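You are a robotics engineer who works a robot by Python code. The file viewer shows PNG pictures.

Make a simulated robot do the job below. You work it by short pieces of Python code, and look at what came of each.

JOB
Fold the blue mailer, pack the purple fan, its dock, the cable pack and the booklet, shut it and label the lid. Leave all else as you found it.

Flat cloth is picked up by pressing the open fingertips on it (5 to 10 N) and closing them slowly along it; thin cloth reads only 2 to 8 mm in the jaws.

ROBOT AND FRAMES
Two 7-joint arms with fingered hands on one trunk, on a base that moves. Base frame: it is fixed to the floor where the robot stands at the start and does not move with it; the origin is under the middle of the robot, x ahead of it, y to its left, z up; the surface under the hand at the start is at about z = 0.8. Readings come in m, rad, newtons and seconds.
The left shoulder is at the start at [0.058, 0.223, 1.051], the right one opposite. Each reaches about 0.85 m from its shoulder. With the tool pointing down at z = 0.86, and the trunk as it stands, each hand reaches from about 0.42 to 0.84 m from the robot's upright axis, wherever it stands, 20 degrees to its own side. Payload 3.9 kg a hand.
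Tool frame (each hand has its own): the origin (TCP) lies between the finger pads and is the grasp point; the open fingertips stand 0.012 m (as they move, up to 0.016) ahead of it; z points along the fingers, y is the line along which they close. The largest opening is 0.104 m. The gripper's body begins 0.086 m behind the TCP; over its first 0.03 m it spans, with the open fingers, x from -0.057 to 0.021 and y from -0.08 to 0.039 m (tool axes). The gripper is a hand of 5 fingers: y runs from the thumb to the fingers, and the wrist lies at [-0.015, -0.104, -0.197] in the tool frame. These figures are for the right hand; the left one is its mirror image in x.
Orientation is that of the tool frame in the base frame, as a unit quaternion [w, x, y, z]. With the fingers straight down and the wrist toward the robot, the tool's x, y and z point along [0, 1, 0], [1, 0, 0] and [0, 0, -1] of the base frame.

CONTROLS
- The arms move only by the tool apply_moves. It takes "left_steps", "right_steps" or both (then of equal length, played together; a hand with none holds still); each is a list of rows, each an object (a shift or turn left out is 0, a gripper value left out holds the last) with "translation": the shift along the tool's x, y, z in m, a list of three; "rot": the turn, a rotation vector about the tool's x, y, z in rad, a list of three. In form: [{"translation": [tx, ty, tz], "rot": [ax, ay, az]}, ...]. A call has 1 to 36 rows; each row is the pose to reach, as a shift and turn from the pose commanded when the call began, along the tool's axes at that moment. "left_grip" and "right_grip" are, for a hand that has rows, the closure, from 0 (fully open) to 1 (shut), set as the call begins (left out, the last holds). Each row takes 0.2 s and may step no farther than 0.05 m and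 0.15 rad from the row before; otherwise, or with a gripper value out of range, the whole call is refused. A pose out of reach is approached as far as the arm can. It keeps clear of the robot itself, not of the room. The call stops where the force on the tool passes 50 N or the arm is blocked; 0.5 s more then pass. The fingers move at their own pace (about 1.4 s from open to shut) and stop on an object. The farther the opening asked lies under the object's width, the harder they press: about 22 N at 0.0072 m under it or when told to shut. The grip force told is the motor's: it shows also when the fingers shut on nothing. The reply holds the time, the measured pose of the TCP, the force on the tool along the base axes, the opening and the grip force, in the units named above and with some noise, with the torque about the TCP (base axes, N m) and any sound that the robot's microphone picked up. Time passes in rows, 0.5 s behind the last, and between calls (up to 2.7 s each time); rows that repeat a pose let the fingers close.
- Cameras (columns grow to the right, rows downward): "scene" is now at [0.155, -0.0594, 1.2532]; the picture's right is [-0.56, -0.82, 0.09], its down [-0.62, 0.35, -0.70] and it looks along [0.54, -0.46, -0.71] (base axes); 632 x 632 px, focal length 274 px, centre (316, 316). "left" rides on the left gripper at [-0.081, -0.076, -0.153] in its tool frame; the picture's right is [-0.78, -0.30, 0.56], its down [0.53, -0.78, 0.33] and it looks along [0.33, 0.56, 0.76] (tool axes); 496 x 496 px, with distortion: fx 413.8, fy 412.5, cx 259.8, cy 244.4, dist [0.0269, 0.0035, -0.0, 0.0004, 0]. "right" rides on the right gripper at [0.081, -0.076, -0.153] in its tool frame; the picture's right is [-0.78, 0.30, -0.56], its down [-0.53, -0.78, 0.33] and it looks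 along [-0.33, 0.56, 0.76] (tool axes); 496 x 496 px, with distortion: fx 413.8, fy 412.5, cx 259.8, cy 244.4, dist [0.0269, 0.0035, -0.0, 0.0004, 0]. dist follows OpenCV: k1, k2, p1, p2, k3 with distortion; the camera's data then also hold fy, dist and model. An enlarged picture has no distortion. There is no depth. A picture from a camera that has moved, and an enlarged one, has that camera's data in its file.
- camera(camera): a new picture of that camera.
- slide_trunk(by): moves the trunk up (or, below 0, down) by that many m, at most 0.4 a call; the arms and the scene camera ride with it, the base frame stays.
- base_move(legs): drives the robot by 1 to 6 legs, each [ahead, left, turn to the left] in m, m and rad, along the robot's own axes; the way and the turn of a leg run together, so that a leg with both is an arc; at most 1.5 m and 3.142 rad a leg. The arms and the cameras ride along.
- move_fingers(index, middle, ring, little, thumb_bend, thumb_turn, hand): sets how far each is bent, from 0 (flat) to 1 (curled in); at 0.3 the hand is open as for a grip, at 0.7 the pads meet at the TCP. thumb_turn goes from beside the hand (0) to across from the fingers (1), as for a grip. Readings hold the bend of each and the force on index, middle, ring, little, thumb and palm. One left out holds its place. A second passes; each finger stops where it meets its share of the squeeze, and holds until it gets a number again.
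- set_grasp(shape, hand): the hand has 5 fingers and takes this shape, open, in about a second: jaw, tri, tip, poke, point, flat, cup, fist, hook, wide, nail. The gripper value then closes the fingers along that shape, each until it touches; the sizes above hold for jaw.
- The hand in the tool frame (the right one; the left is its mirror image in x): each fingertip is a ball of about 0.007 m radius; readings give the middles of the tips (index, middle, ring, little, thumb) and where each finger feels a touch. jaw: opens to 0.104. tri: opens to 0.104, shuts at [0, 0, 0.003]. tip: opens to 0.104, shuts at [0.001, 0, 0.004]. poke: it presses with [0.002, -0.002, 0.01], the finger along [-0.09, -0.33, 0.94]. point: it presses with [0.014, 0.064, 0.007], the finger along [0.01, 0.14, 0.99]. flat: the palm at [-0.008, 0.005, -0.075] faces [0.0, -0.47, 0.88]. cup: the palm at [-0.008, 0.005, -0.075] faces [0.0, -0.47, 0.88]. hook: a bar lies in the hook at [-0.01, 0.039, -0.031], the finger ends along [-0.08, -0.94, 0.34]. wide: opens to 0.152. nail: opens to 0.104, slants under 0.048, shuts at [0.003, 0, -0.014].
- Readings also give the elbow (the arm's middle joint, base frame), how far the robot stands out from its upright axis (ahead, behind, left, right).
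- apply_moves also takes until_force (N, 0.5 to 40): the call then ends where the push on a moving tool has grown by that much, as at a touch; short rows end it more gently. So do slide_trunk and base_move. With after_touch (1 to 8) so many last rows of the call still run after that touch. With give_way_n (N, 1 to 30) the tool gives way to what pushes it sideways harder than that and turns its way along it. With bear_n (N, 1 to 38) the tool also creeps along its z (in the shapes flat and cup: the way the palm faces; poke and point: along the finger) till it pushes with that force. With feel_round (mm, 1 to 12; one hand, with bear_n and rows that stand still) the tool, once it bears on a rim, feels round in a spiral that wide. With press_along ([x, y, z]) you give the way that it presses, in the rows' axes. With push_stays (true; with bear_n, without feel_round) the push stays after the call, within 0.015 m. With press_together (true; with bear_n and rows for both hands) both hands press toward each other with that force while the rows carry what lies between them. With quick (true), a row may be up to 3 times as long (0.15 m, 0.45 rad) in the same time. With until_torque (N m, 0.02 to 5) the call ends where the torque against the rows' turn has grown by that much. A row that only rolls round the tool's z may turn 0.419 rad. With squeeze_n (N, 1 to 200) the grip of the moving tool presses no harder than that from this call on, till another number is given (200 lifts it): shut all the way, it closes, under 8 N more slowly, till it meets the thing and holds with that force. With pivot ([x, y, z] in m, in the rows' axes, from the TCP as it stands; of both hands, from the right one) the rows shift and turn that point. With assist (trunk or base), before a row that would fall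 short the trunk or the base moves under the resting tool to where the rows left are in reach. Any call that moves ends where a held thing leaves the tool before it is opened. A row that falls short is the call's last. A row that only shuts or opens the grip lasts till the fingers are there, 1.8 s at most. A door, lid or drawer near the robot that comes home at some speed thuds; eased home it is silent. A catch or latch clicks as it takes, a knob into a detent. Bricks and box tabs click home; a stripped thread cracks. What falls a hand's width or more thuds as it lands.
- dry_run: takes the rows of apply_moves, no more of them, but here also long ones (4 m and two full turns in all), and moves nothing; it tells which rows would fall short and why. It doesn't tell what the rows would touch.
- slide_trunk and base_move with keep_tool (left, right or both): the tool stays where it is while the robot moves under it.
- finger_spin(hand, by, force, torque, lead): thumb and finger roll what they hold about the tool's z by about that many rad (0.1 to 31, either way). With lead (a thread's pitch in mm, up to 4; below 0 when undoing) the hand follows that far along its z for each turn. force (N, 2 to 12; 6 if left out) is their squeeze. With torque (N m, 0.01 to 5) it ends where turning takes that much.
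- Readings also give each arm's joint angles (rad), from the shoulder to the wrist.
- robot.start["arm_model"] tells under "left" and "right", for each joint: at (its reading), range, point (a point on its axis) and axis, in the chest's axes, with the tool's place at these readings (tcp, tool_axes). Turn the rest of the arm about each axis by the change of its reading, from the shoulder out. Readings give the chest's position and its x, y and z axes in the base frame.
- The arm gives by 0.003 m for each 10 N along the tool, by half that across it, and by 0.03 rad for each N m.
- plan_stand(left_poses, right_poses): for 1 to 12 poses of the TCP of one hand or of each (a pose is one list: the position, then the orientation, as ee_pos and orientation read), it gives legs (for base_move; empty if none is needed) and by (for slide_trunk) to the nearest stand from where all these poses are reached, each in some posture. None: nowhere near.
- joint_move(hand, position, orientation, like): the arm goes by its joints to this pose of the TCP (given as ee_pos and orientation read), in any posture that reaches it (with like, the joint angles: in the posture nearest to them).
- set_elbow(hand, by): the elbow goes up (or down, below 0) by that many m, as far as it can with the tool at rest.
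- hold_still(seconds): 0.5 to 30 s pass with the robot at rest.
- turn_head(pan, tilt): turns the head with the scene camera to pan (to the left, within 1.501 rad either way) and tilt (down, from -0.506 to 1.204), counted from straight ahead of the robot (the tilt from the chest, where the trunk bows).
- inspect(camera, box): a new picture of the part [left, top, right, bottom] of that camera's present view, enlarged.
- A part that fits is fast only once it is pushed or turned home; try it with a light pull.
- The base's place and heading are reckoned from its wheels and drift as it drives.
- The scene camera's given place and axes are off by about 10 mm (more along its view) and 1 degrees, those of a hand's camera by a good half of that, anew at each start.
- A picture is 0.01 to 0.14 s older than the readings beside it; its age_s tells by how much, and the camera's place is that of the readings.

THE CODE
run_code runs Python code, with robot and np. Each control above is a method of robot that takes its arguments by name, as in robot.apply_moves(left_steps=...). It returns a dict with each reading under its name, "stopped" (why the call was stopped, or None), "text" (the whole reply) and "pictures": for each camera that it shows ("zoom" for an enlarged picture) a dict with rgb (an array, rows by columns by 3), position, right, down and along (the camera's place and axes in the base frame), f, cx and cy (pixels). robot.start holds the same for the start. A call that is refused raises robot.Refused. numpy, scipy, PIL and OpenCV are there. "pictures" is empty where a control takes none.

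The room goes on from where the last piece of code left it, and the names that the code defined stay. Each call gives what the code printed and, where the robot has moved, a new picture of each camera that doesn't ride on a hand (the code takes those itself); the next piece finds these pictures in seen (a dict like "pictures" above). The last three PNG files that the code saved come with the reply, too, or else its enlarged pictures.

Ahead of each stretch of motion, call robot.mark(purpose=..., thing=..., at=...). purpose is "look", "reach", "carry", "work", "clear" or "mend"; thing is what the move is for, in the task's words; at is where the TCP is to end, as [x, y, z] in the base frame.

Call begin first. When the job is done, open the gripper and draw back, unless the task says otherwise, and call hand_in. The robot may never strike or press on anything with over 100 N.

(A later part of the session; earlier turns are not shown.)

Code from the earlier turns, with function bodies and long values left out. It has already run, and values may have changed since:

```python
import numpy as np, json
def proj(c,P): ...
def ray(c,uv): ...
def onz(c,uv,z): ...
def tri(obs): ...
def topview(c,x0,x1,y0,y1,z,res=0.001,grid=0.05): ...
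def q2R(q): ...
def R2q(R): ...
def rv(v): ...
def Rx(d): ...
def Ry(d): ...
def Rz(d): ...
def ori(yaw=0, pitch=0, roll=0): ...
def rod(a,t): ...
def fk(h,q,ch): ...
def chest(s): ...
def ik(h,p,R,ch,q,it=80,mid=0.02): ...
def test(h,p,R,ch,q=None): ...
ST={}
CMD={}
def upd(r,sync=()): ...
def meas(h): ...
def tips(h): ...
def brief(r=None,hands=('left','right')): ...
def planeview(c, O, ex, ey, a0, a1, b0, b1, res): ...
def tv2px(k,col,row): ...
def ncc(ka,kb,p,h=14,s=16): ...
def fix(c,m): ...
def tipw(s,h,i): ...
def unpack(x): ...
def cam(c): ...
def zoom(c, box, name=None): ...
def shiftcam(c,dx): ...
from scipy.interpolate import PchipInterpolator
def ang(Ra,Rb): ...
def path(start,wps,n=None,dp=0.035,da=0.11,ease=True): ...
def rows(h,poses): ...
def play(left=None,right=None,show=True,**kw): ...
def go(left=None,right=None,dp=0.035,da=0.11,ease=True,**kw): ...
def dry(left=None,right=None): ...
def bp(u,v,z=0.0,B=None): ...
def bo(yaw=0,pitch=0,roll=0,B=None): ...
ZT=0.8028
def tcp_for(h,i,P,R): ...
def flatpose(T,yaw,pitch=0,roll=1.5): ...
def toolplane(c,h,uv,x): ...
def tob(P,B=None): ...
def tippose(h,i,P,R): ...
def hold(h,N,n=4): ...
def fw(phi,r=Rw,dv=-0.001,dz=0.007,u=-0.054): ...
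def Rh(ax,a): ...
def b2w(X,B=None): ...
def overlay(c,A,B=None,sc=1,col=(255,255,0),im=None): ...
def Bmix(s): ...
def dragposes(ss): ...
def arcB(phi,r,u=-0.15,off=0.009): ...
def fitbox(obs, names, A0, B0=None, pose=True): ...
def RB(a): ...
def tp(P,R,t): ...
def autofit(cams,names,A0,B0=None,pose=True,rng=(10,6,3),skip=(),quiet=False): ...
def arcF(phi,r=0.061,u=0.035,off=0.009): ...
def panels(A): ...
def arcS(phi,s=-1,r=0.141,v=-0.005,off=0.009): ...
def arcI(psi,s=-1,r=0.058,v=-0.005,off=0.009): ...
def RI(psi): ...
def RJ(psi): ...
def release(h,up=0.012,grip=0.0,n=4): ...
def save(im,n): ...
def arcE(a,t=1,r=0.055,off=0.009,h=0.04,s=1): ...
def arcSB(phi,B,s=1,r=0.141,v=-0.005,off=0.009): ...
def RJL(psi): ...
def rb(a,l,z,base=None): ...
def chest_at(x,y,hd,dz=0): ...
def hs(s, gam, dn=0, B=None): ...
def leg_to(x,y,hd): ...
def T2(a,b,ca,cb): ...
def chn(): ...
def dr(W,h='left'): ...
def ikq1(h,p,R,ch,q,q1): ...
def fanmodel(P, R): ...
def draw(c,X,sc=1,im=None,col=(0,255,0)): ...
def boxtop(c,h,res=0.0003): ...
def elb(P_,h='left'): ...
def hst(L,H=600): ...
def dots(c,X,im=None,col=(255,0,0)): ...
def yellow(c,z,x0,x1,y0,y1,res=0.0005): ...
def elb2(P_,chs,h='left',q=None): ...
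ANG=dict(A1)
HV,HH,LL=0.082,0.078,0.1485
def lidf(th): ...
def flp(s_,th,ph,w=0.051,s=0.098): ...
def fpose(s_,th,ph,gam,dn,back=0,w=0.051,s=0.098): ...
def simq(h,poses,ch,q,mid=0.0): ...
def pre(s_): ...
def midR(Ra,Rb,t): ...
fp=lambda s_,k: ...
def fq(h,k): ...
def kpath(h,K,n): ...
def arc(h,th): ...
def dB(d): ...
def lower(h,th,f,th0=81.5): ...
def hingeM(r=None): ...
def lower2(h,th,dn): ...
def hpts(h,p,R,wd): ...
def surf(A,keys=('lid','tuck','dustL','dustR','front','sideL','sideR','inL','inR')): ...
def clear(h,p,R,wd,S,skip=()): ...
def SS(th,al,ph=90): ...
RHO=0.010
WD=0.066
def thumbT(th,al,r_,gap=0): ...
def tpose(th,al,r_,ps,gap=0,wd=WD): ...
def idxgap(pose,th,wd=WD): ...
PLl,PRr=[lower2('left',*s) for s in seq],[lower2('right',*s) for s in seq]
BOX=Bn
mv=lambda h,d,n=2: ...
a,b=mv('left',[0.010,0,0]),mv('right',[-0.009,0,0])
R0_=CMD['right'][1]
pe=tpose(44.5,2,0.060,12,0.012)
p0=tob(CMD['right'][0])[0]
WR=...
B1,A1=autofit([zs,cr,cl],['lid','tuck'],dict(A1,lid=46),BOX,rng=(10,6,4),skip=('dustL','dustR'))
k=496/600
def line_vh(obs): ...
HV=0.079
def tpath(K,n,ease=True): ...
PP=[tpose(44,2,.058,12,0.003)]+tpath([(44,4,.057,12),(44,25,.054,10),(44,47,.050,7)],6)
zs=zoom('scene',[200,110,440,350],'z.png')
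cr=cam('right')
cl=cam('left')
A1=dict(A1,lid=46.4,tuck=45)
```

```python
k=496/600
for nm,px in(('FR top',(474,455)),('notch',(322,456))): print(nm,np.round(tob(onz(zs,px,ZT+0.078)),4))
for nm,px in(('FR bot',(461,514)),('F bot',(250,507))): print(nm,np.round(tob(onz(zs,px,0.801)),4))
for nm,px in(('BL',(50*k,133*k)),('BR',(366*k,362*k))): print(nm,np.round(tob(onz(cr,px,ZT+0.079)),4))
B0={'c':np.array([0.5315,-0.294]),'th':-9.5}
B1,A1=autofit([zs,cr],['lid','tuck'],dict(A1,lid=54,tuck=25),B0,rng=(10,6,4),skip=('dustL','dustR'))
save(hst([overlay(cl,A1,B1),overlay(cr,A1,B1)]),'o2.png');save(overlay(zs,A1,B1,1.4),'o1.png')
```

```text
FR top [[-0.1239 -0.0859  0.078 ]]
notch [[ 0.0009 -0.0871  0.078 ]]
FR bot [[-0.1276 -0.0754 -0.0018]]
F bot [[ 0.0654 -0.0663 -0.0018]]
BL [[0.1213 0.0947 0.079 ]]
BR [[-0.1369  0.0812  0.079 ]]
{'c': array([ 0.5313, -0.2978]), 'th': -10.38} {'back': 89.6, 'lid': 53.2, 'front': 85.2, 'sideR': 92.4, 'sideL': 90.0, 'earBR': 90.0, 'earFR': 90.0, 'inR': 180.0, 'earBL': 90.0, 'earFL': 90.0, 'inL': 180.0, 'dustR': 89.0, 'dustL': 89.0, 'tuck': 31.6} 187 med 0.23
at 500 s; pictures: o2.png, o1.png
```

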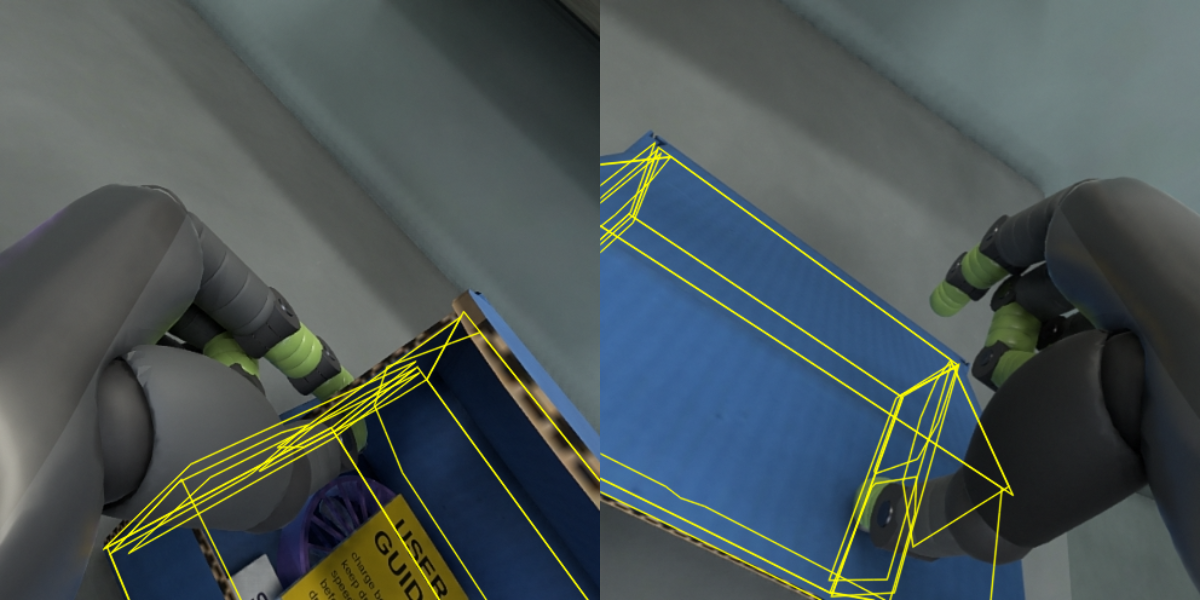

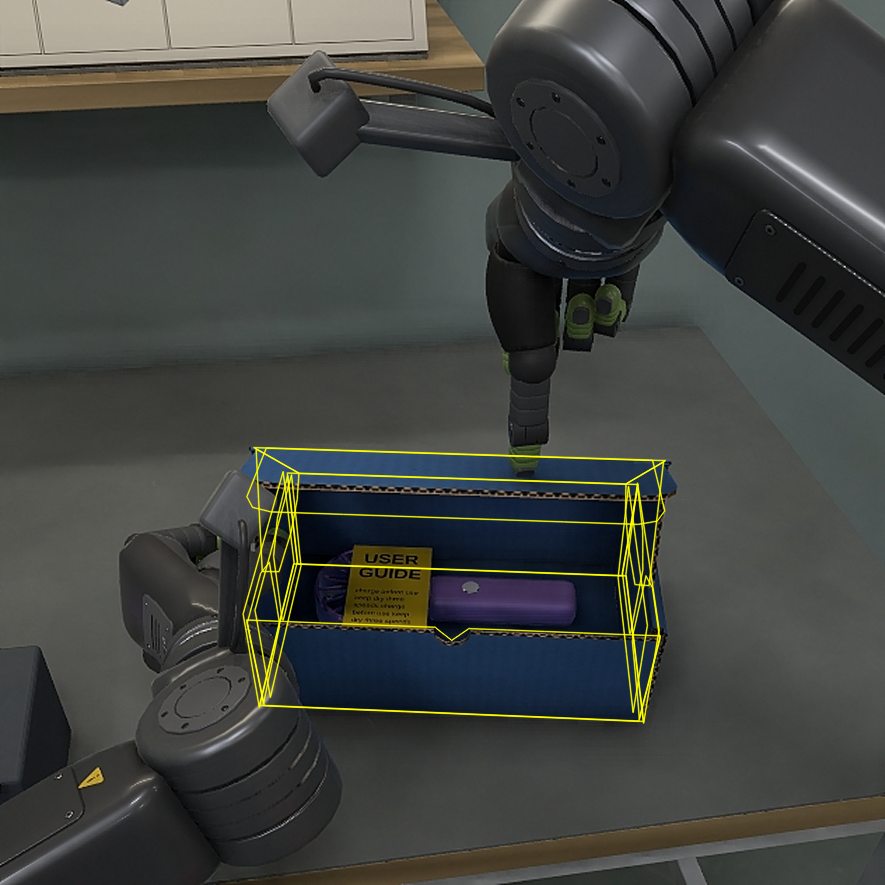

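```python
BOX={'c':np.array([0.5313,-0.2968]),'th':-9.8}
zr=zoom('right',[0,80,400,480],'zr.png')
tip=line_vh([(zs,(290,350)),(cr,(100*k,541*k))]);cre=line_vh([(zs,(260,322.5)),(cr,(100*k,298*k))]);print(tip,cre)
d=tip-cre;print('tuck len',np.hypot(*d),'dir',np.degrees(np.arctan2(d[1],-d[0])))
d=cre-[HV,HH];print('lid len',np.hypot(*d),'dir',np.degrees(np.arctan2(d[1],-d[0])))
print(tob(tips('right')[[0,4]]),tob(tips('left')[[0,4]]))
pr,Rr=meas('right');print('touch',tob(pr+Rr@ST['right_touch'][4]))
zoom('scene',[320,210,400,320],'z.png')
print(ST['right_force'],ST['right_ft_torque'],ST['left_force'],ST['left_ft_torque'])
```

```text
[-0.1158  0.1921] [-0.0442  0.1694]
tuck len 0.07515070414395175 dir 17.534933260787476
lid len 0.15341222917646433 dir 36.58605365017316
[[-0.0297 -0.0036  0.2023]
 [-0.0339 -0.0872  0.1945]] [[ 0.1209 -0.03    0.1062]
 [ 0.1077 -0.0362  0.104 ]]
touch [[-0.0304 -0.0901  0.185 ]]
[-0.5, -0.1, 6.4] [0.08, 0.28, -0.03] [-0.2, -2.1, 0.1] [0.03, -0.09, 0.12]
at 500 s; pictures: zr.png, z.png
```

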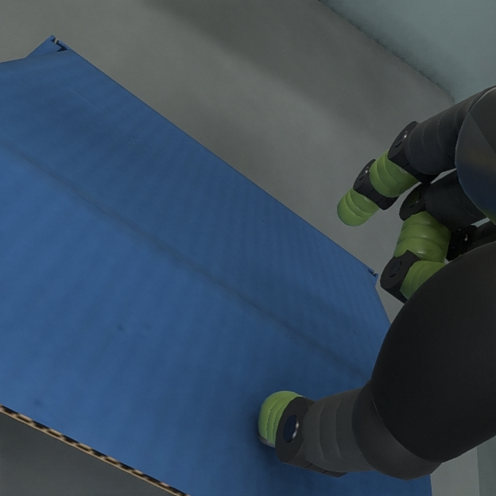

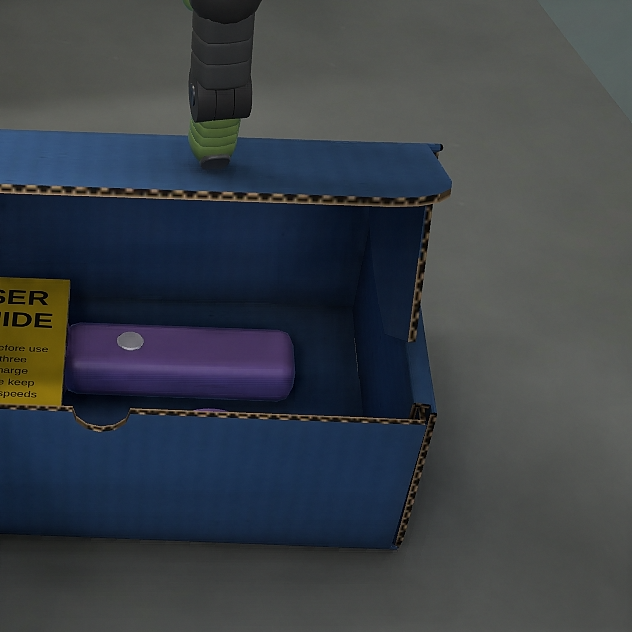

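```python
TT=np.array([0,-WD/2-0.0072,0.003])
def thumbmove(dl):
    # dl: list of (dv,dh,pitch) from the thumb's commanded place
    p,R=CMD['right'];T0=p+R@TT
    return [tp(T0+dB([0,a,b]),bo(0,ps),TT) for a,b,ps in dl]
PP=thumbmove([(0.0015,-0.003,7),(0.0025,-0.008,6.5),(0.003,-0.0135,6),(0.003,-0.018,5.5)])
r=play(right=PP);CMD['right']=PP[-1];hingeM()
print(np.round(tob(tips('right')[[0,4]]),4),ST['right_touch'],np.round(tob(tips('left')[[0,4]]),4))
zs=zoom('scene',[200,110,440,350],'z.png');cr=cam('right');cl=cam('left')
save(hst([cl['rgb'],cr['rgb']]),'o2.png')
```

```text
> right joints allow a turn about the tool's z of: [1.396, -1.745]
  > stops so far: 1
left p [ 0.5159 -0.1717  0.9101] F [1.8, -2.5, 0.8] w 0.0001 ff [9.6, 0.0, 0.0, 0.0, 11.7, 0.0] q [0.939, 0.374, -1.03, 1.702, -0.4, -1.396, 2.669]
right p [ 0.4859 -0.3236  0.9833] F [-0.7, -0.4, 6.4] w 0.0663 ff [0.0, 0.1, 0.0, 0.0, 5.7, 0.0] q [1.592, 0.278, -1.155, 1.36, 0.759, -1.531, 0.969]
left F(u,v,h) [-2.2  2.2  0.8] M 0.157 -0.001 [ 0.11 -0.02  0.23]
right F(u,v,h) [-0.5 -0.6  6.4] M 0.699 0.229 [0.07 0.22 0.02]
total 1.084
[[-0.0338  0.0005  0.18  ]
 [-0.0331 -0.0814  0.1739]] [None, None, None, None, [0.004, -0.0462, 0.0109]] [[ 0.1226 -0.0313  0.108 ]
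 [ 0.1094 -0.0382  0.1063]]
at 502 s; pictures: scene, z.png, o2.png
```

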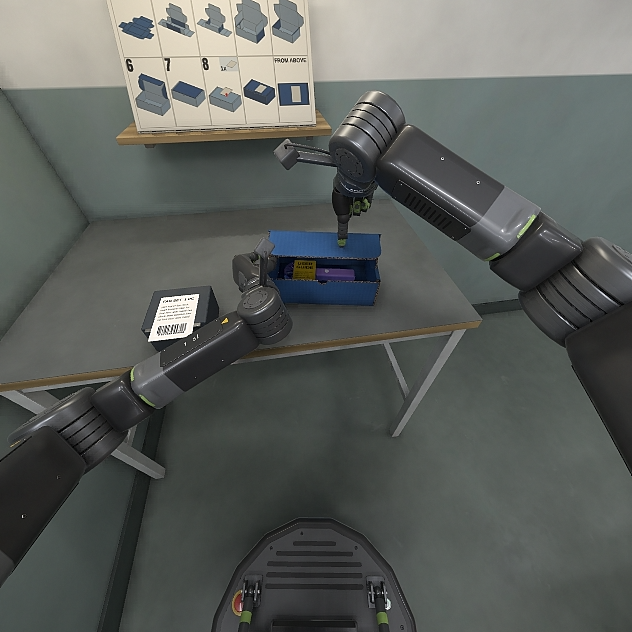

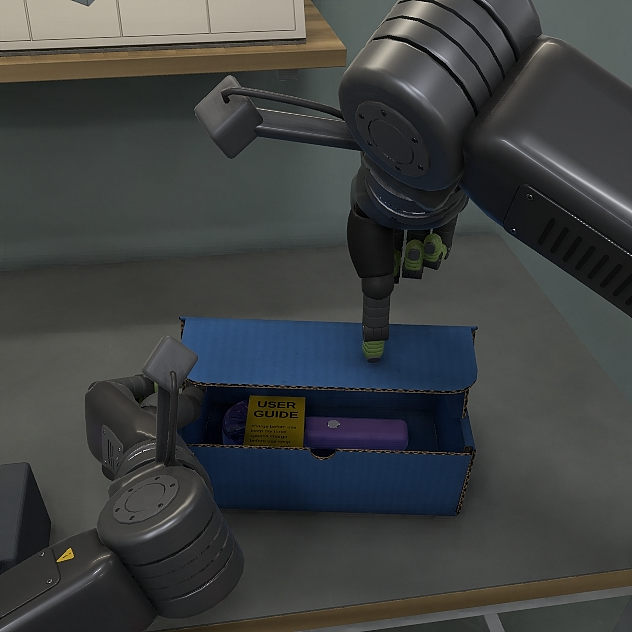

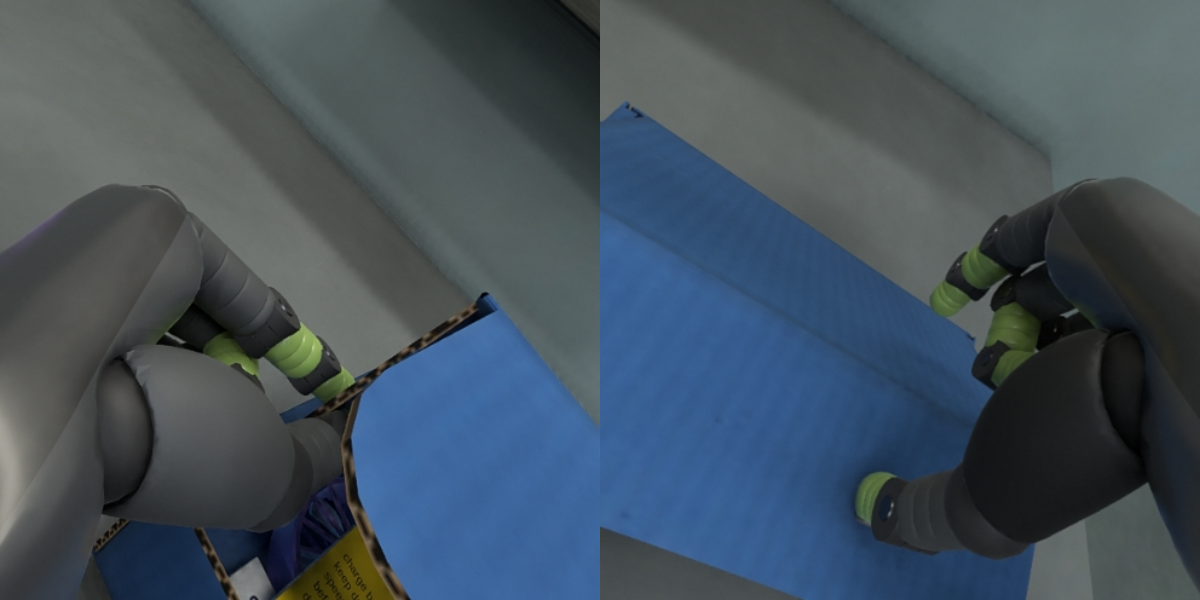

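```python
p,R=CMD['left'];b0=tob(p)[0];print(b0,tob(meas('left')[0]))
Rl=ori(2,62)
WL=[(p+dB([0,-0.055,0.004]),R),(p+dB([0.012,-0.115,0.008]),midR(R,Rl,0.05)),(np.array([0.345,-0.115,0.93]),midR(R,Rl,0.4))]
PP=[(p+[0,0,0.002],R)]+path(CMD['left'],WL,dp=0.028,da=0.12)
Bs=BOX;S=SS(37,45);off=meas('left')[0]-p
for (p_,R_),e in zip(PP,elb(PP)):print(np.round(tob(p_)[0],3),clear('left',p_,R_,0.028,S),np.round(e,2))
```

```text
[ 0.1195 -0.0365  0.1058] [[ 0.1207 -0.0365  0.1073]]
[ 0.119 -0.037  0.108] (0.0051, 'dustL', 4) [0.17 0.1  0.89 0.37]
[ 0.118 -0.055  0.107] (0.0067, 'dustL', 4) [0.16 0.11 0.88 0.39]
[ 0.119 -0.077  0.109] (0.0161, 'dustL', 0) [0.15 0.11 0.88 0.41]
[ 0.12  -0.101  0.11 ] (0.0263, 'sideL', 0) [0.15 0.12 0.87 0.44]
[ 0.126 -0.128  0.112] (0.0424, 'tuck', 4) [0.14 0.14 0.87 0.48]
[ 0.132 -0.152  0.114] (0.0559, 'tuck', 4) [0.13 0.15 0.87 0.52]
[ 0.136 -0.171  0.116] (0.0708, 'tuck', 4) [0.13 0.16 0.87 0.55]
[ 0.14  -0.187  0.119] (0.0837, 'tuck', 0) [0.13 0.17 0.88 0.58]
[ 0.143 -0.2    0.122] (0.0932, 'tuck', 0) [0.13 0.17 0.88 0.6 ]
[ 0.146 -0.209  0.125] (0.1002, 'tuck', 0) [0.13 0.18 0.89 0.62]
[ 0.147 -0.215  0.127] (0.1044, 'tuck', 0) [0.13 0.18 0.89 0.63]
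at 502 s; pictures: none, as the robot has not moved
```

```python
robot.mark(purpose='clear',thing='lid dust flap of the mailer',at=[float(x) for x in PP[-1][0]])
r=play(left=PP,left_grip=0.72,squeeze_n=200);CMD['left']=meas('left');hingeM()
print(np.round(tob(tips('right')[[0,4]]),4),ST['right_touch'])
zs=zoom('scene',[220,150,420,350],'z.png');cr=cam('right');cl=cam('left')
B1,A1=autofit([zs,cr],['lid','tuck'],dict(A1,lid=53,tuck=44),BOX,rng=(8,5,3),skip=('dustL','dustR'))
save(hst([overlay(cl,A1,B1),overlay(cr,A1,B1)]),'o2.png');save(overlay(zs,A1,B1,1.4),'o1.png')
```

```text
> left joints allow a turn about the tool's z of: [2.793, -1.222]
  > stops so far: 1
left p [ 0.3461 -0.114   0.9324] F [0.0, -0.5, -1.3] w 0.0297 ff [0.0, 0.0, 0.1, 0.0, 0.1, 0.1] q [0.82, 0.63, -1.246, 2.344, -0.675, -1.805, 2.138]
right p [ 0.4854 -0.324   0.9828] F [-1.3, 0.1, 1.7] w 0.0679 ff [0.0, 0.0, 0.1, 0.0, 1.8, 0.0] q [1.59, 0.279, -1.159, 1.365, 0.754, -1.527, 0.97]
left F(u,v,h) [-0.5  0.1 -1.3] M -0.376 0.023 [0.02 0.02 0.02]
right F(u,v,h) [-0.1 -1.3  1.7] M 0.071 0.099 [ 0.    0.1  -0.03]
total -0.183
[[-0.0343  0.0001  0.1796]
 [-0.0319 -0.0798  0.1739]] [None, None, None, None, [0.0069, -0.0451, 0.0117]]
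{'c': array([ 0.5344, -0.2951]), 'th': -8.61} {'back': 89.6, 'lid': 56.2, 'front': 85.2, 'sideR': 92.4, 'sideL': 90.0, 'earBR': 90.0, 'earFR': 90.0, 'inR': 180.0, 'earBL': 90.0, 'earFL': 90.0, 'inL': 180.0, 'dustR': 89.0, 'dustL': 89.0, 'tuck': 22.9} 178 med 1.0
at 504 s; pictures: scene, z.png, o2.png, o1.png
```

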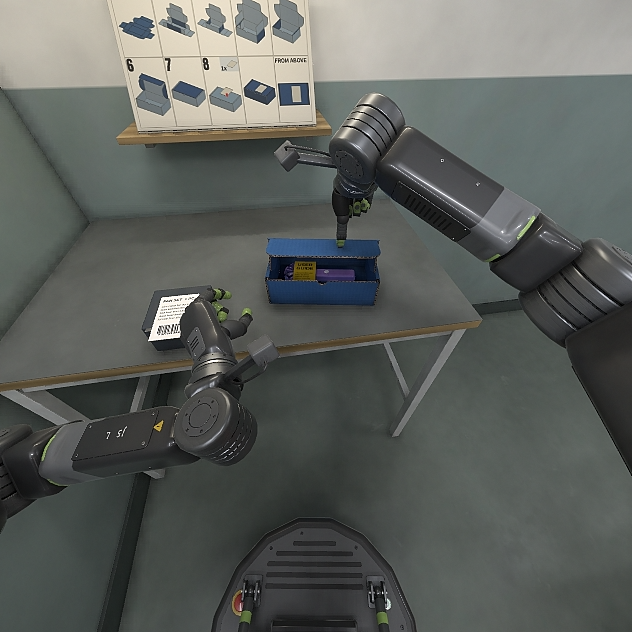

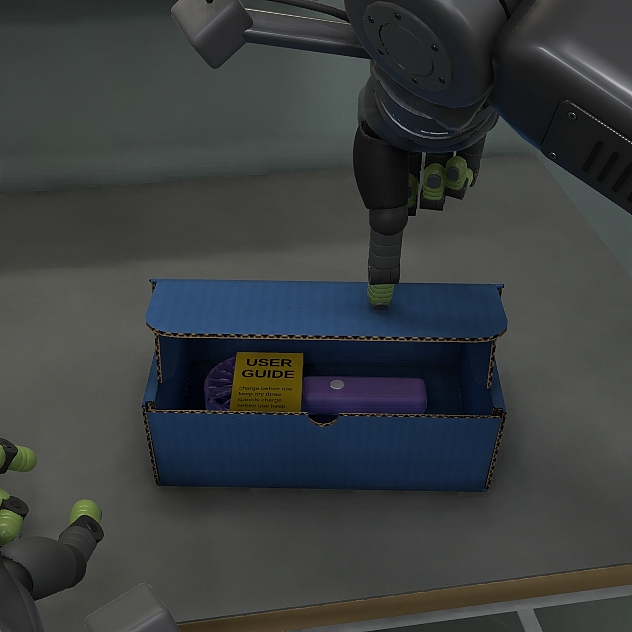

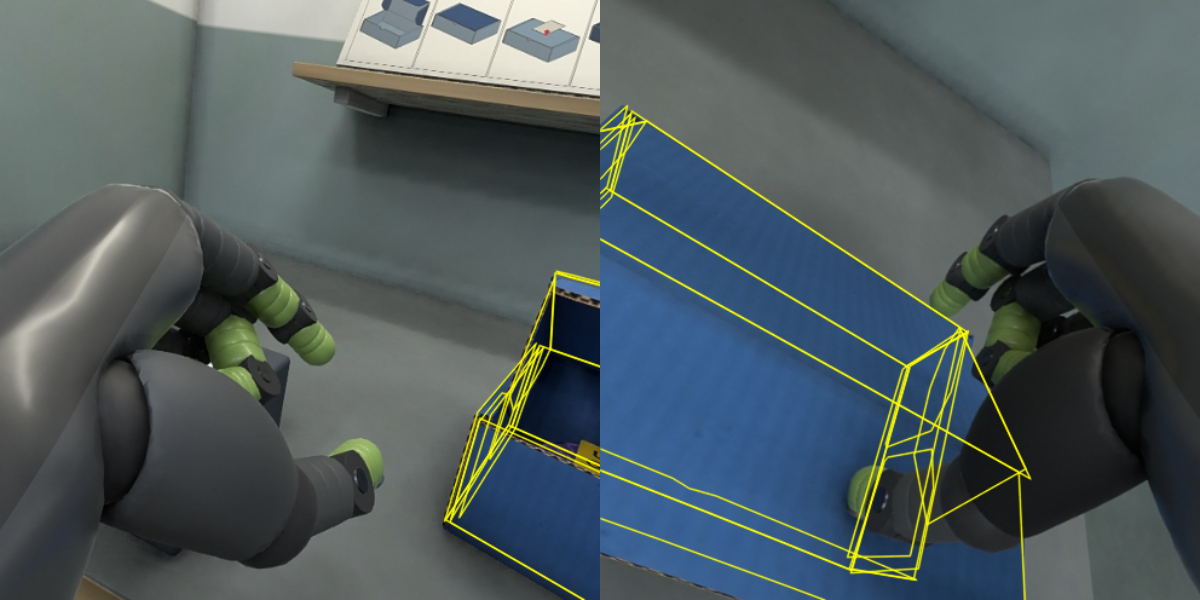

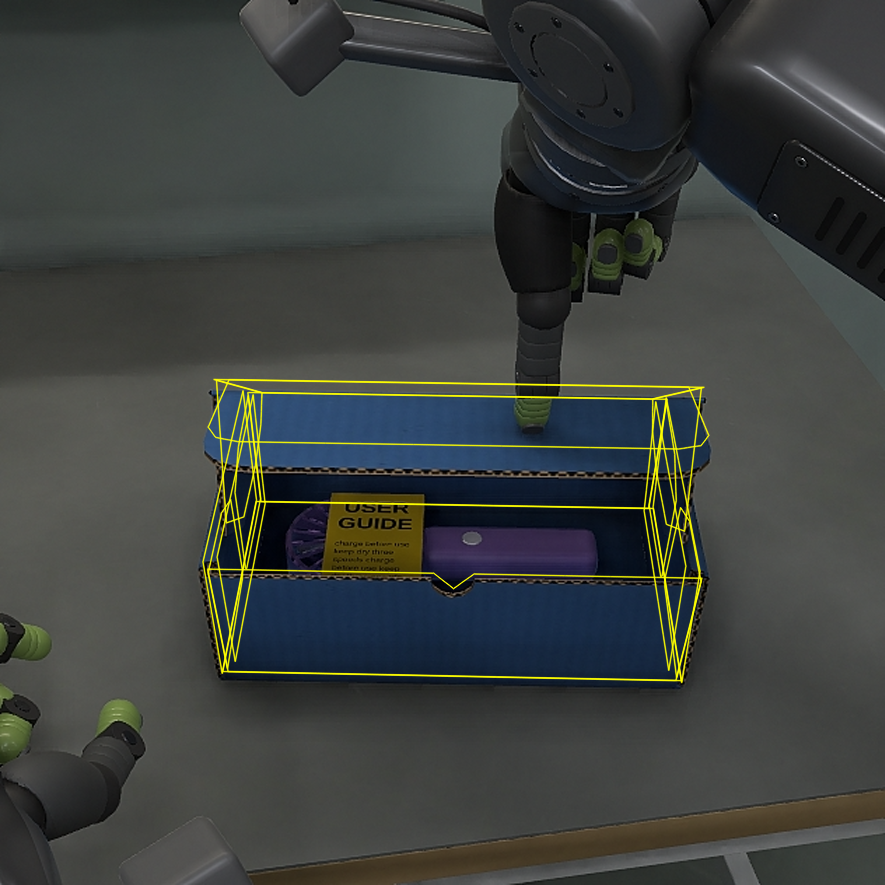

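```python
zl=zoom('left',[346,200,496,450],'zl.png');zr=zoom('right',[0,60,400,496],'zr.png')
for nm,px in(('FL top',(143,408)),('FR top',(504,415))): print(nm,np.round(onz(zs,px,ZT+0.078),4))
for nm,px in(('FL bot',(157,485)),('FR bot',(488,490))): print(nm,np.round(onz(zs,px,0.801),4))
zs2=zoom('scene',[255,225,390,315],'z.png')
```

```text
FL top [ 0.4691 -0.1582  0.8808]
FR top [ 0.4314 -0.4053  0.8808]
FL bot [ 0.4732 -0.1581  0.801 ]
FR bot [ 0.4371 -0.4086  0.801 ]
at 504 s; pictures: zl.png, zr.png, z.png
```

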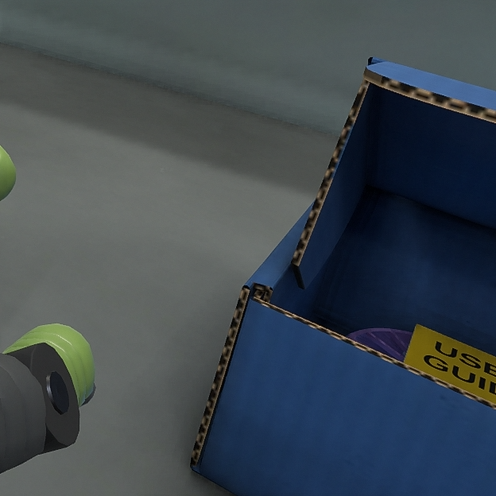

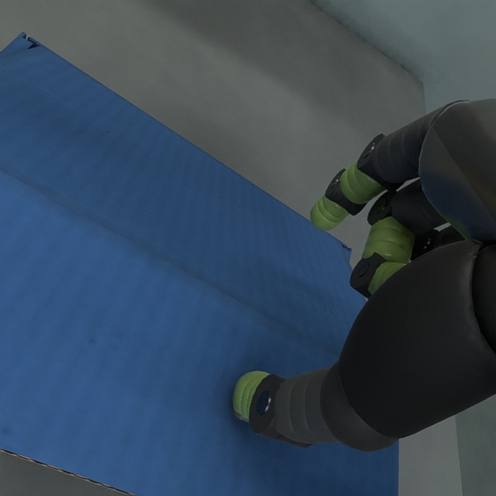

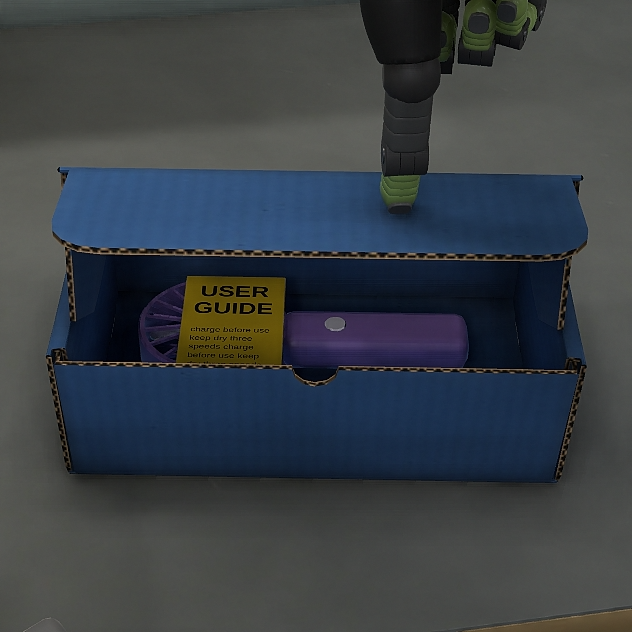

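```python
FL=onz(zs,(157,485),0.801)[:2];FR=onz(zs,(488,490),0.801)[:2]
th=np.degrees(np.arctan2(-(FL-FR)[0],(FL-FR)[1]));print(th)
BOX={'c':(FL+FR)/2+0.078*np.array([np.cos(np.radians(th)),np.sin(np.radians(th))]),'th':float(th)};print(BOX)
for nm,obs in(('lid corner',[(zl,(371,60)),(zs2,(59,170))]),('flap corner',[(zl,(296,263)),(zs2,(75,320))]),('front top L',[(zl,(246,288)),(zs2,(48,357))]),('front bot L',[(zl,(194,467)),(zs2,(70,472))])):
    p_,e=tri(obs);print(nm,np.round(tob(p_),4),np.round(e,4))
print('tip',line_vh([(zl,(440,99)),(zs2,(200,254))]),line_vh([(zl,(440,99)),(zr,(60,470))]),line_vh([(zs2,(200,254)),(zr,(60,470))]))
print('crease',line_vh([(zl,(440,76)),(zs2,(200,170))]),line_vh([(zl,(440,76)),(zr,(100,221))]))
print('hinge',line_vh([(zl,(440,212)),(zr,(150,117))]))
print('front',line_vh([(zl,(400,358)),(zs2,(150,364))]))
print(tob(tips('right')[[0,4]]))
```

```text
-8.205563187809298
{'c': array([ 0.5323, -0.2945]), 'th': -8.205563187809298}
lid corner [[ 0.1135 -0.0529  0.1602]] [0.0006 0.0006]
flap corner [[ 0.1144 -0.0633  0.0861]] [0.0002 0.0002]
front top L [[ 0.125  -0.0826  0.0793]] [0.0006 0.0006]
front bot L [[ 0.124  -0.0825  0.0027]] [0.0008 0.0008]
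tip [-0.1267  0.17  ] [-0.1199  0.1685] [-0.1197  0.165 ]
crease [-0.0527  0.161 ] [-0.0455  0.1597]
hinge [0.0838 0.0716]
front [-0.0902  0.0825]
[[-0.0367 -0.0015  0.1796]
 [-0.032  -0.0813  0.1739]]
at 504 s; pictures: none, as the robot has not moved
```

```python
HV=0.076;HH=0.079
print(thumbT(32,26,0,-RHO),thumbT(32,26,.072,-RHO))
UL=0.03
def lpose(th,al,ps,r_=0.056,yaw=0,back=0):
    T=thumbT(th,al,r_,-RHO);return tp(bp(UL,*T),bo(yaw,ps),[0,0,0.003+back])
def tabled(h,p,R,wd):
    X,rr=hpts(h,p,R,wd);W=np.array([bp(*x) for x in X]);ex=0.328+(0.18-W[:,1])*0.047
    d=np.hypot(np.maximum(ex-W[:,0],0),np.maximum(W[:,2]-0.80,0))-rr;i=np.argmin(d);return round(d[i],3),int(i)
for yaw in(0,-15):
    print('yaw',yaw)
    q=np.array(ST['left_joint angles']);st=CMD['left']
    for k,bk in(((32,26,76),0.045),((32,26,76),0),((34,45,84),0),((36,62,92),0),((37,78,100),0)):
        w_=lpose(*k,yaw=yaw,back=bk);o,q=simq('left',path(st,[w_]),chn(),q);st=w_
        S=SS(k[0],k[1]);print(k,np.round(tob(w_[0])[0],3),clear('left',*w_,0.003,{kk:S[kk] for kk in('front','dustL','lid')}),tabled('left',*w_,0.003),np.round(o[-1],2))
```

```text
[-0.0499  0.1577] [-0.1215  0.1652]
yaw 0
(32, 26, 76) [ 0.03  -0.152  0.175] (0.0913, 'lid', 0) (np.float64(0.14), 6) [ 1.16  0.41 -1.59  1.98 -0.93 -1.57  1.58  0.2   0.1   0.94  0.17 -0.2   0.92  0.    0.  ]
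(32, 26, 76) [ 0.03  -0.109  0.164] (0.0463, 'lid', 0) (np.float64(0.122), 18) [ 1.18  0.39 -1.57  1.82 -0.91 -1.48  1.68  0.2   0.1   0.94  0.22 -0.2   0.91  0.    0.  ]
(34, 45, 84) [ 0.03  -0.105  0.152] (0.0447, 'lid', 0) (np.float64(0.086), 18) [ 1.15  0.36 -1.63  1.69 -1.1  -1.5   1.81  0.2   0.09  0.93  0.23 -0.21  0.87  0.    0.  ]
(36, 62, 92) [ 0.03  -0.097  0.142] (0.0388, 'front', 5) (np.float64(0.051), 18) [ 1.13  0.32 -1.67  1.53 -1.26 -1.54  1.95  0.2   0.08  0.92  0.25 -0.21  0.83  0.    0.  ]
(37, 78, 100) [ 0.03  -0.088  0.131] (0.0204, 'front', 5) (np.float64(0.019), 18) [ 1.11  0.25 -1.7   1.31 -1.39 -1.6   2.1   0.19  0.05  0.92  0.28 -0.21  0.8   0.    0.  ]
yaw -15
(32, 26, 76) [ 0.042 -0.151  0.175] (0.09, 'lid', 0) (np.float64(0.138), 6) [ 1.17  0.62 -1.58  2.05 -0.97 -1.24  1.8   0.18  0.17  0.95  0.2  -0.13  0.92  0.    0.  ]
(32, 26, 76) [ 0.031 -0.108  0.164] (0.0464, 'lid', 0) (np.float64(0.106), 18) [ 1.19  0.55 -1.57  1.88 -0.97 -1.17  1.88  0.19  0.15  0.95  0.24 -0.15  0.91  0.    0.  ]
(34, 45, 84) [ 0.031 -0.105  0.152] (0.0448, 'lid', 0) (np.float64(0.069), 18) [ 1.14  0.51 -1.59  1.74 -1.21 -1.22  2.04  0.19  0.14  0.94  0.25 -0.15  0.87  0.    0.  ]
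(36, 62, 92) [ 0.031 -0.097  0.142] (0.0383, 'front', 5) (np.float64(0.033), 18) [ 1.11  0.44 -1.62  1.57 -1.4  -1.3   2.2   0.19  0.12  0.93  0.27 -0.16  0.83  0.    0.  ]
(37, 78, 100) [ 0.031 -0.088  0.131] (0.02, 'front', 5) (np.float64(0.0), 18) [ 1.09  0.36 -1.64  1.35 -1.55 -1.41  2.36  0.19  0.09  0.91  0.29 -0.17  0.8   0.    0.  ]
at 504 s; pictures: none, as the robot has not moved
```

```python
w0=lpose(32,26,78,back=0.045);R=CMD['left'][1]
WL=[(bp(0.085,-0.195,0.16),midR(R,w0[1],0.6)),w0]
S=SS(32,26);XR,rr_=hpts('right',*meas('right'),WD)
for p_,R_ in path(CMD['left'],WL):
    X,rl=hpts('left',p_,R_,0.035);print(clear('left',p_,R_,0.035,S),round((np.linalg.norm(X[:,None]-XR,axis=2)-rl[:,None]-rr_).min(),3),end='; ')
robot.mark(purpose='reach',thing='lid tuck of the mailer',at=[float(x) for x in lpose(32,26,78)[0]])
r=go(left=WL,left_grip=0.67,dp=0.03,da=0.12)
cl=cam('left');cr=cam('right');zs=zoom('scene',[240,190,400,350],'z.png')
A1=dict(A1,back=90,lid=58,tuck=26,front=86)
save(hst([overlay(cl,A1,BOX),overlay(cr,A1,BOX)]),'o2.png')
print(np.round(tob(tips('left')[[0,4]]),4))
```

```text
(0.0907, 'tuck', 0) 0.182; (0.0825, 'tuck', 0) 0.168; (0.074, 'tuck', 0) 0.154; (0.0662, 'tuck', 0) 0.139; (0.059, 'tuck', 0) 0.125; (0.0552, 'tuck', 0) 0.113; (0.0502, 'tuck', 0) 0.101; (0.0426, 'tuck', 0) 0.091; (0.0354, 'tuck', 0) 0.079; (0.0272, 'tuck', 4) 0.062;   > left joints allow a turn about the tool's z of: [3.316, -1.92]
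  > stops so far: 1
left p [ 0.3833 -0.2446  0.974 ] F [0.0, 0.2, -0.3] w 0.0332 ff [0.0, 0.1, 0.0, 0.0, 0.1, 0.0] q [1.091, 0.408, -1.541, 1.969, -1.018, -1.529, 1.578]
right p [ 0.4856 -0.3244  0.9825] F [0.0, 0.1, 1.7] w 0.0677 ff [0.0, 0.0, 0.0, 0.0, 1.7, 0.0] q [1.588, 0.279, -1.159, 1.367, 0.754, -1.527, 0.972]
[[ 0.0276 -0.1457  0.1931]
 [ 0.0277 -0.1574  0.1461]]
at 508 s; pictures: scene, z.png, o2.png
```

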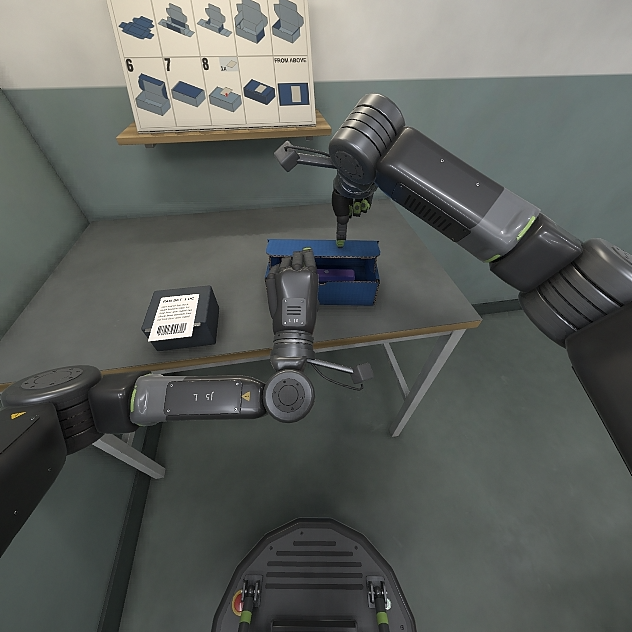

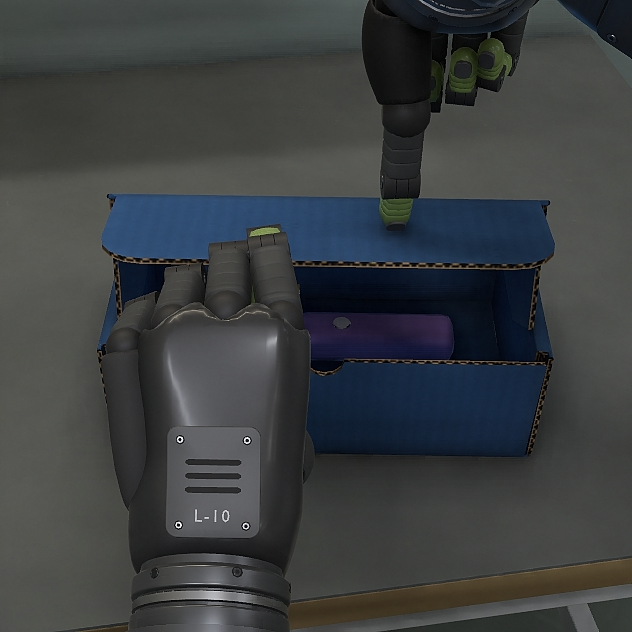

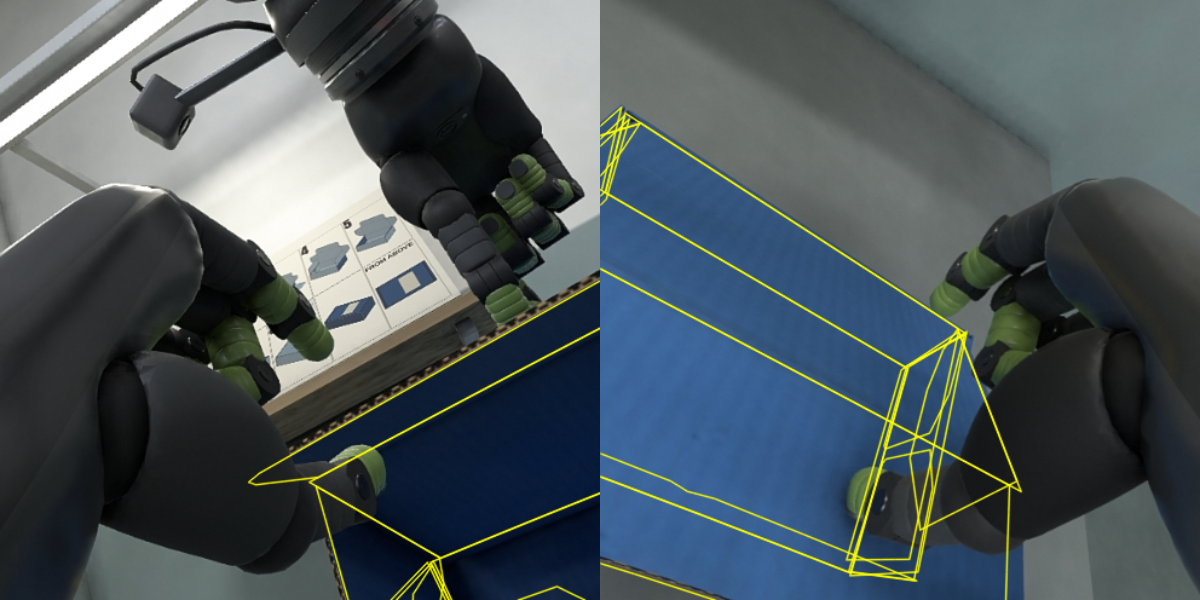

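```python
k=496/600
tipv=line_vh([(cl,(400*k,386*k)),(zs,(330,264))]);print(tipv,line_vh([(cl,(400*k,386*k)),(zr,(60,470))]))
w1=lpose(32.3,25,78,r_=0.055);print(tob(w1[0]))
r=go(left=[w1],dp=0.018,show=False)
r=play(left=[CMD['left']]*2,left_grip=1,squeeze_n=9)
print(np.round(tob(tips('left')[[0,4]]),4),ST['left_touch'],np.array(ST['left_fingertips'])[[0,4]].mean(0))
cl=cam('left');cr=cam('right');zs=zoom('scene',[240,190,400,350],'z.png');save(hst([cl['rgb'],cr['rgb']]),'o2.png')
```

```text
[-0.1204  0.1665] [-0.1198  0.1666]
[[ 0.03  -0.107  0.166]]
  > left joints allow a turn about the tool's z of: [3.316, -2.094]
  > stops so far: 1
left p [ 0.4282 -0.2504  0.9655] F [0.7, 0.3, 1.1] w 0.0018 ff [7.8, 0.1, 0.0, 0.0, 6.5, 0.0] q [1.122, 0.386, -1.518, 1.813, -0.99, -1.438, 1.677]
right p [ 0.4842 -0.323   0.9817] F [0.0, -0.3, 0.2] w 0.0659 ff [0.0, 0.0, 0.1, 0.0, 0.1, 0.0] q [1.588, 0.281, -1.161, 1.37, 0.75, -1.527, 0.976]
[[ 0.0278 -0.1038  0.1699]
 [ 0.0288 -0.1082  0.157 ]] [[-0.0002, 0.0033, 0.0044], None, None, None, [0.0001, 0.0001, 0.0018]] [-0.0004  0.0015  0.0031]
at 510 s; pictures: scene, z.png, o2.png
```

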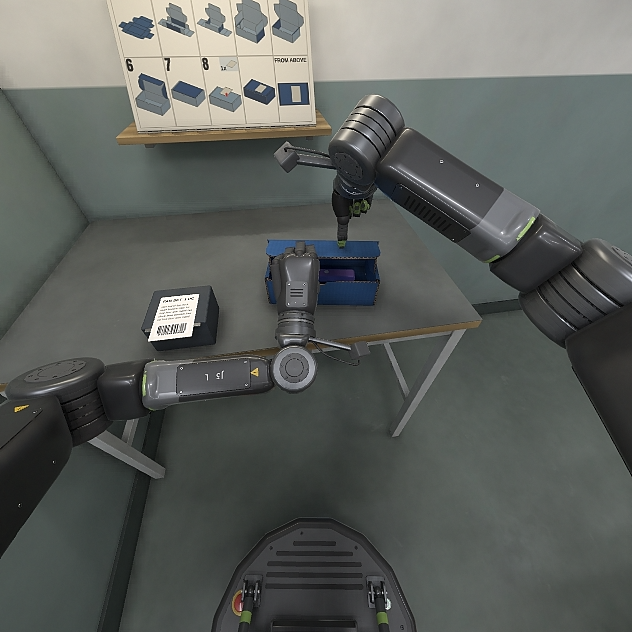

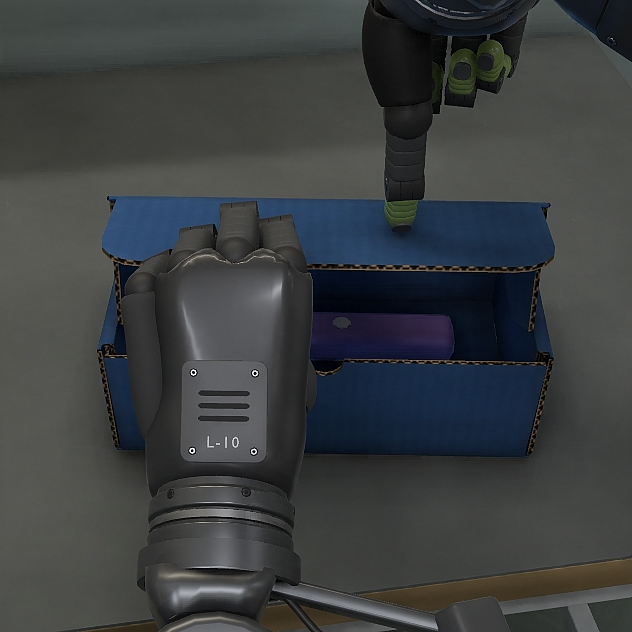

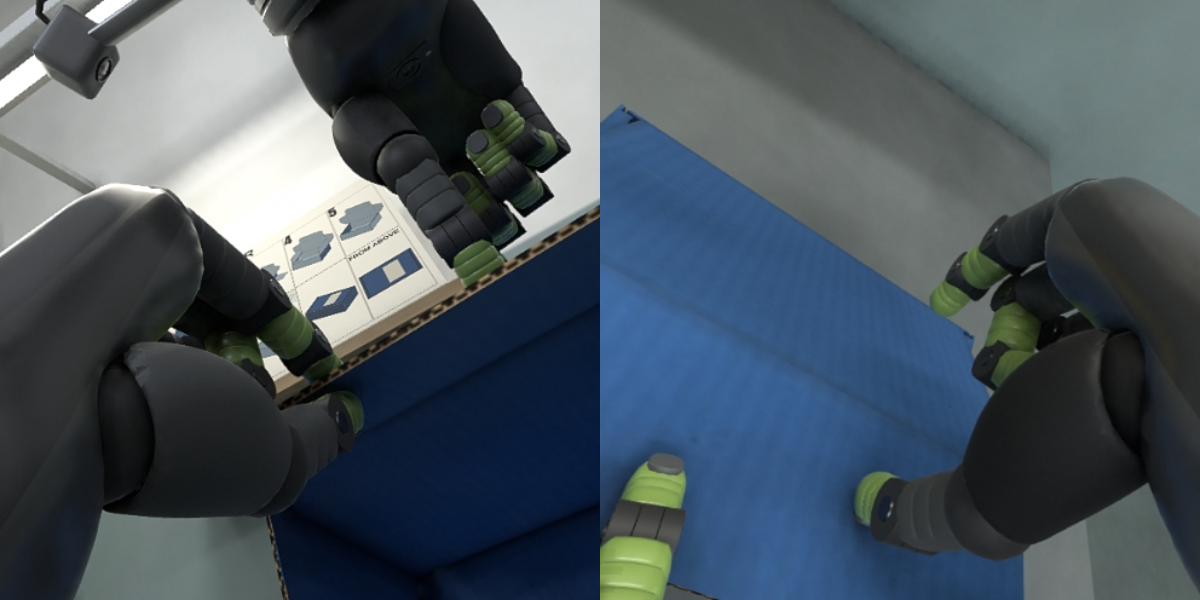

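```python
n=9;t=np.arange(1,n+1)/n;t=0.75*t+0.25*(3*t**2-2*t**3)
K=PchipInterpolator([0,.33,.66,1],np.array([(32.3,25,78,.055,.031,5.5,.003),(34.5,44,85,.055,.034,5.5,.007),(36.5,62,91,.055,.036,4.5,.007),(37.5,79,97,.055,.038,3,.005)]))(t)
PL=[lpose(a,b,c_,r_=d) for a,b,c_,d,e,f,g in K];PR=[tpose(a,b,e,f,g) for a,b,c_,d,e,f,g in K]
print(tob(CMD['right'][0]))
for kk,a,b in zip(K,PL,PR):
    X,rl=hpts('left',*a,0.003);XR,rr_=hpts('right',*b,WD)
    print(np.round(kk[:2]),np.round(tob(a[0])[0],3),np.round(tob(b[0])[0],3),'idx',round(idxgap(b,kk[0]),4),'hands',round((np.linalg.norm(X[:,None]-XR,axis=2)-rl[:,None]-rr_).min(),3),tabled('left',*a,0.003))
dry(left=PL,right=PR)
```

```text
[[-0.0369 -0.041   0.1774]]
[33. 30.] [ 0.03  -0.107  0.163] [-0.035 -0.04   0.183] idx 0.0364 hands 0.05 (np.float64(0.106), 18)
[34. 37.] [ 0.03  -0.106  0.159] [-0.035 -0.042  0.183] idx 0.0341 hands 0.05 (np.float64(0.096), 18)
[34. 43.] [ 0.03  -0.104  0.155] [-0.035 -0.043  0.181] idx 0.0308 hands 0.05 (np.float64(0.085), 18)
[35. 50.] [ 0.03  -0.101  0.151] [-0.035 -0.043  0.179] idx 0.0266 hands 0.05 (np.float64(0.073), 18)
[36. 57.] [ 0.03  -0.099  0.147] [-0.035 -0.043  0.176] idx 0.0223 hands 0.05 (np.float64(0.062), 18)
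[37. 63.] [ 0.03  -0.095  0.143] [-0.035 -0.043  0.173] idx 0.0181 hands 0.049 (np.float64(0.051), 18)
[37. 69.] [ 0.03  -0.092  0.139] [-0.035 -0.043  0.169] idx 0.0141 hands 0.049 (np.float64(0.041), 18)
[37. 75.] [ 0.03  -0.089  0.135] [-0.035 -0.042  0.164] idx 0.0106 hands 0.049 (np.float64(0.032), 18)
[38. 79.] [ 0.03  -0.086  0.133] [-0.035 -0.04   0.161] idx 0.0078 hands 0.049 (np.float64(0.024), 18)
every row is in reach
left fingertips at the last pose, as now bent (base frame): [[0.452, -0.256, 0.943], [0.4, -0.239, 0.925], [0.395, -0.221, 0.92], [0.391, -0.209, 0.918], [0.452, -0.255, 0.929]]
right fingertips at the last pose, as now bent (base frame): [[0.527, -0.329, 0.963], [0.479, -0.331, 1.011], [0.473, -0.346, 1.02], [0.469, -0.356, 1.026], [0.446, -0.317, 0.959]]
at 510 s; pictures: scene
```

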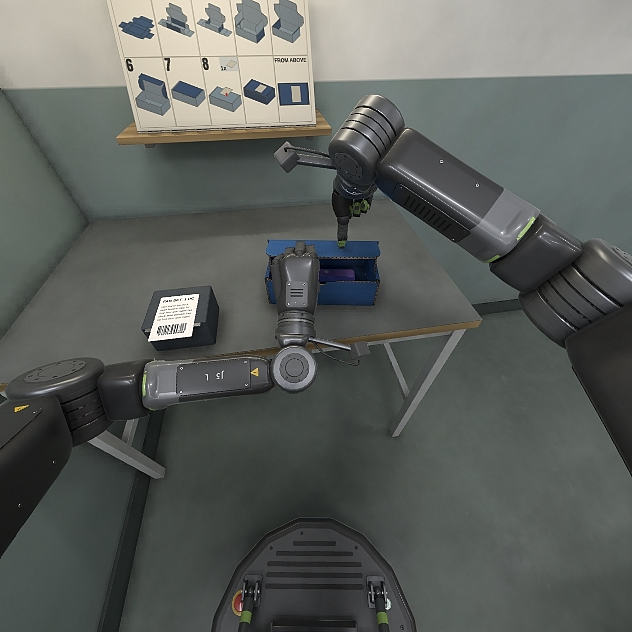

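```python
robot.mark(purpose='work',thing='lid tuck of the mailer',at=[float(x) for x in PL[-1][0]])
r=play(left=PL,right=PR);CMD['left']=PL[-1];CMD['right']=PR[-1];hingeM()
print(np.round(tob(tips('left')[[0,4]]),4),ST['left_touch'],np.round(tob(tips('right')[[0,4]]),4),ST['right_touch'])
cl=cam('left');cr=cam('right');zs=zoom('scene',[240,190,400,350],'z.png')
A1=dict(A1,back=90,lid=52.5,tuck=77,front=86)
save(hst([overlay(cl,A1,BOX),overlay(cr,A1,BOX)]),'o2.png');save(overlay(zs,A1,BOX,1.3),'o1.png')
```

```text
> left joints allow a turn about the tool's z of: [3.665, -1.745]
  > right joints allow a turn about the tool's z of: [1.222, -1.571]
  > stops so far: 1
left p [ 0.4485 -0.255   0.9332] F [-1.8, 0.3, 1.2] w 0.0009 ff [9.4, 0.0, 0.0, 0.0, 7.1, 0.1] q [1.065, 0.271, -1.611, 1.382, -1.407, -1.527, 2.047]
right p [ 0.4866 -0.3211  0.9659] F [-0.4, 0.2, 0.1] w 0.066 ff [0.0, 0.0, 0.1, 0.0, 0.0, 0.0] q [1.566, 0.269, -1.157, 1.332, 0.77, -1.504, 0.934]
left F(u,v,h) [ 0.  -1.8  1.2] M 0.104 -0.037 [-0.05 -0.03 -0.02]
right F(u,v,h) [ 0.1 -0.4  0.1] M -0.024 0.006 [-0.03  0.01 -0.01]
total 0.049
[[ 0.0262 -0.0858  0.139 ]
 [ 0.0272 -0.0857  0.1254]] [[-0.0012, 0.0038, 0.0032], None, None, None, [0.0, 0.0016, 0.0019]] [[-0.0326 -0.0008  0.1612]
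 [-0.0334 -0.0829  0.1577]] [None, None, None, None, [0.0075, -0.0449, 0.0108]]
at 513 s; pictures: scene, z.png, o2.png, o1.png
```

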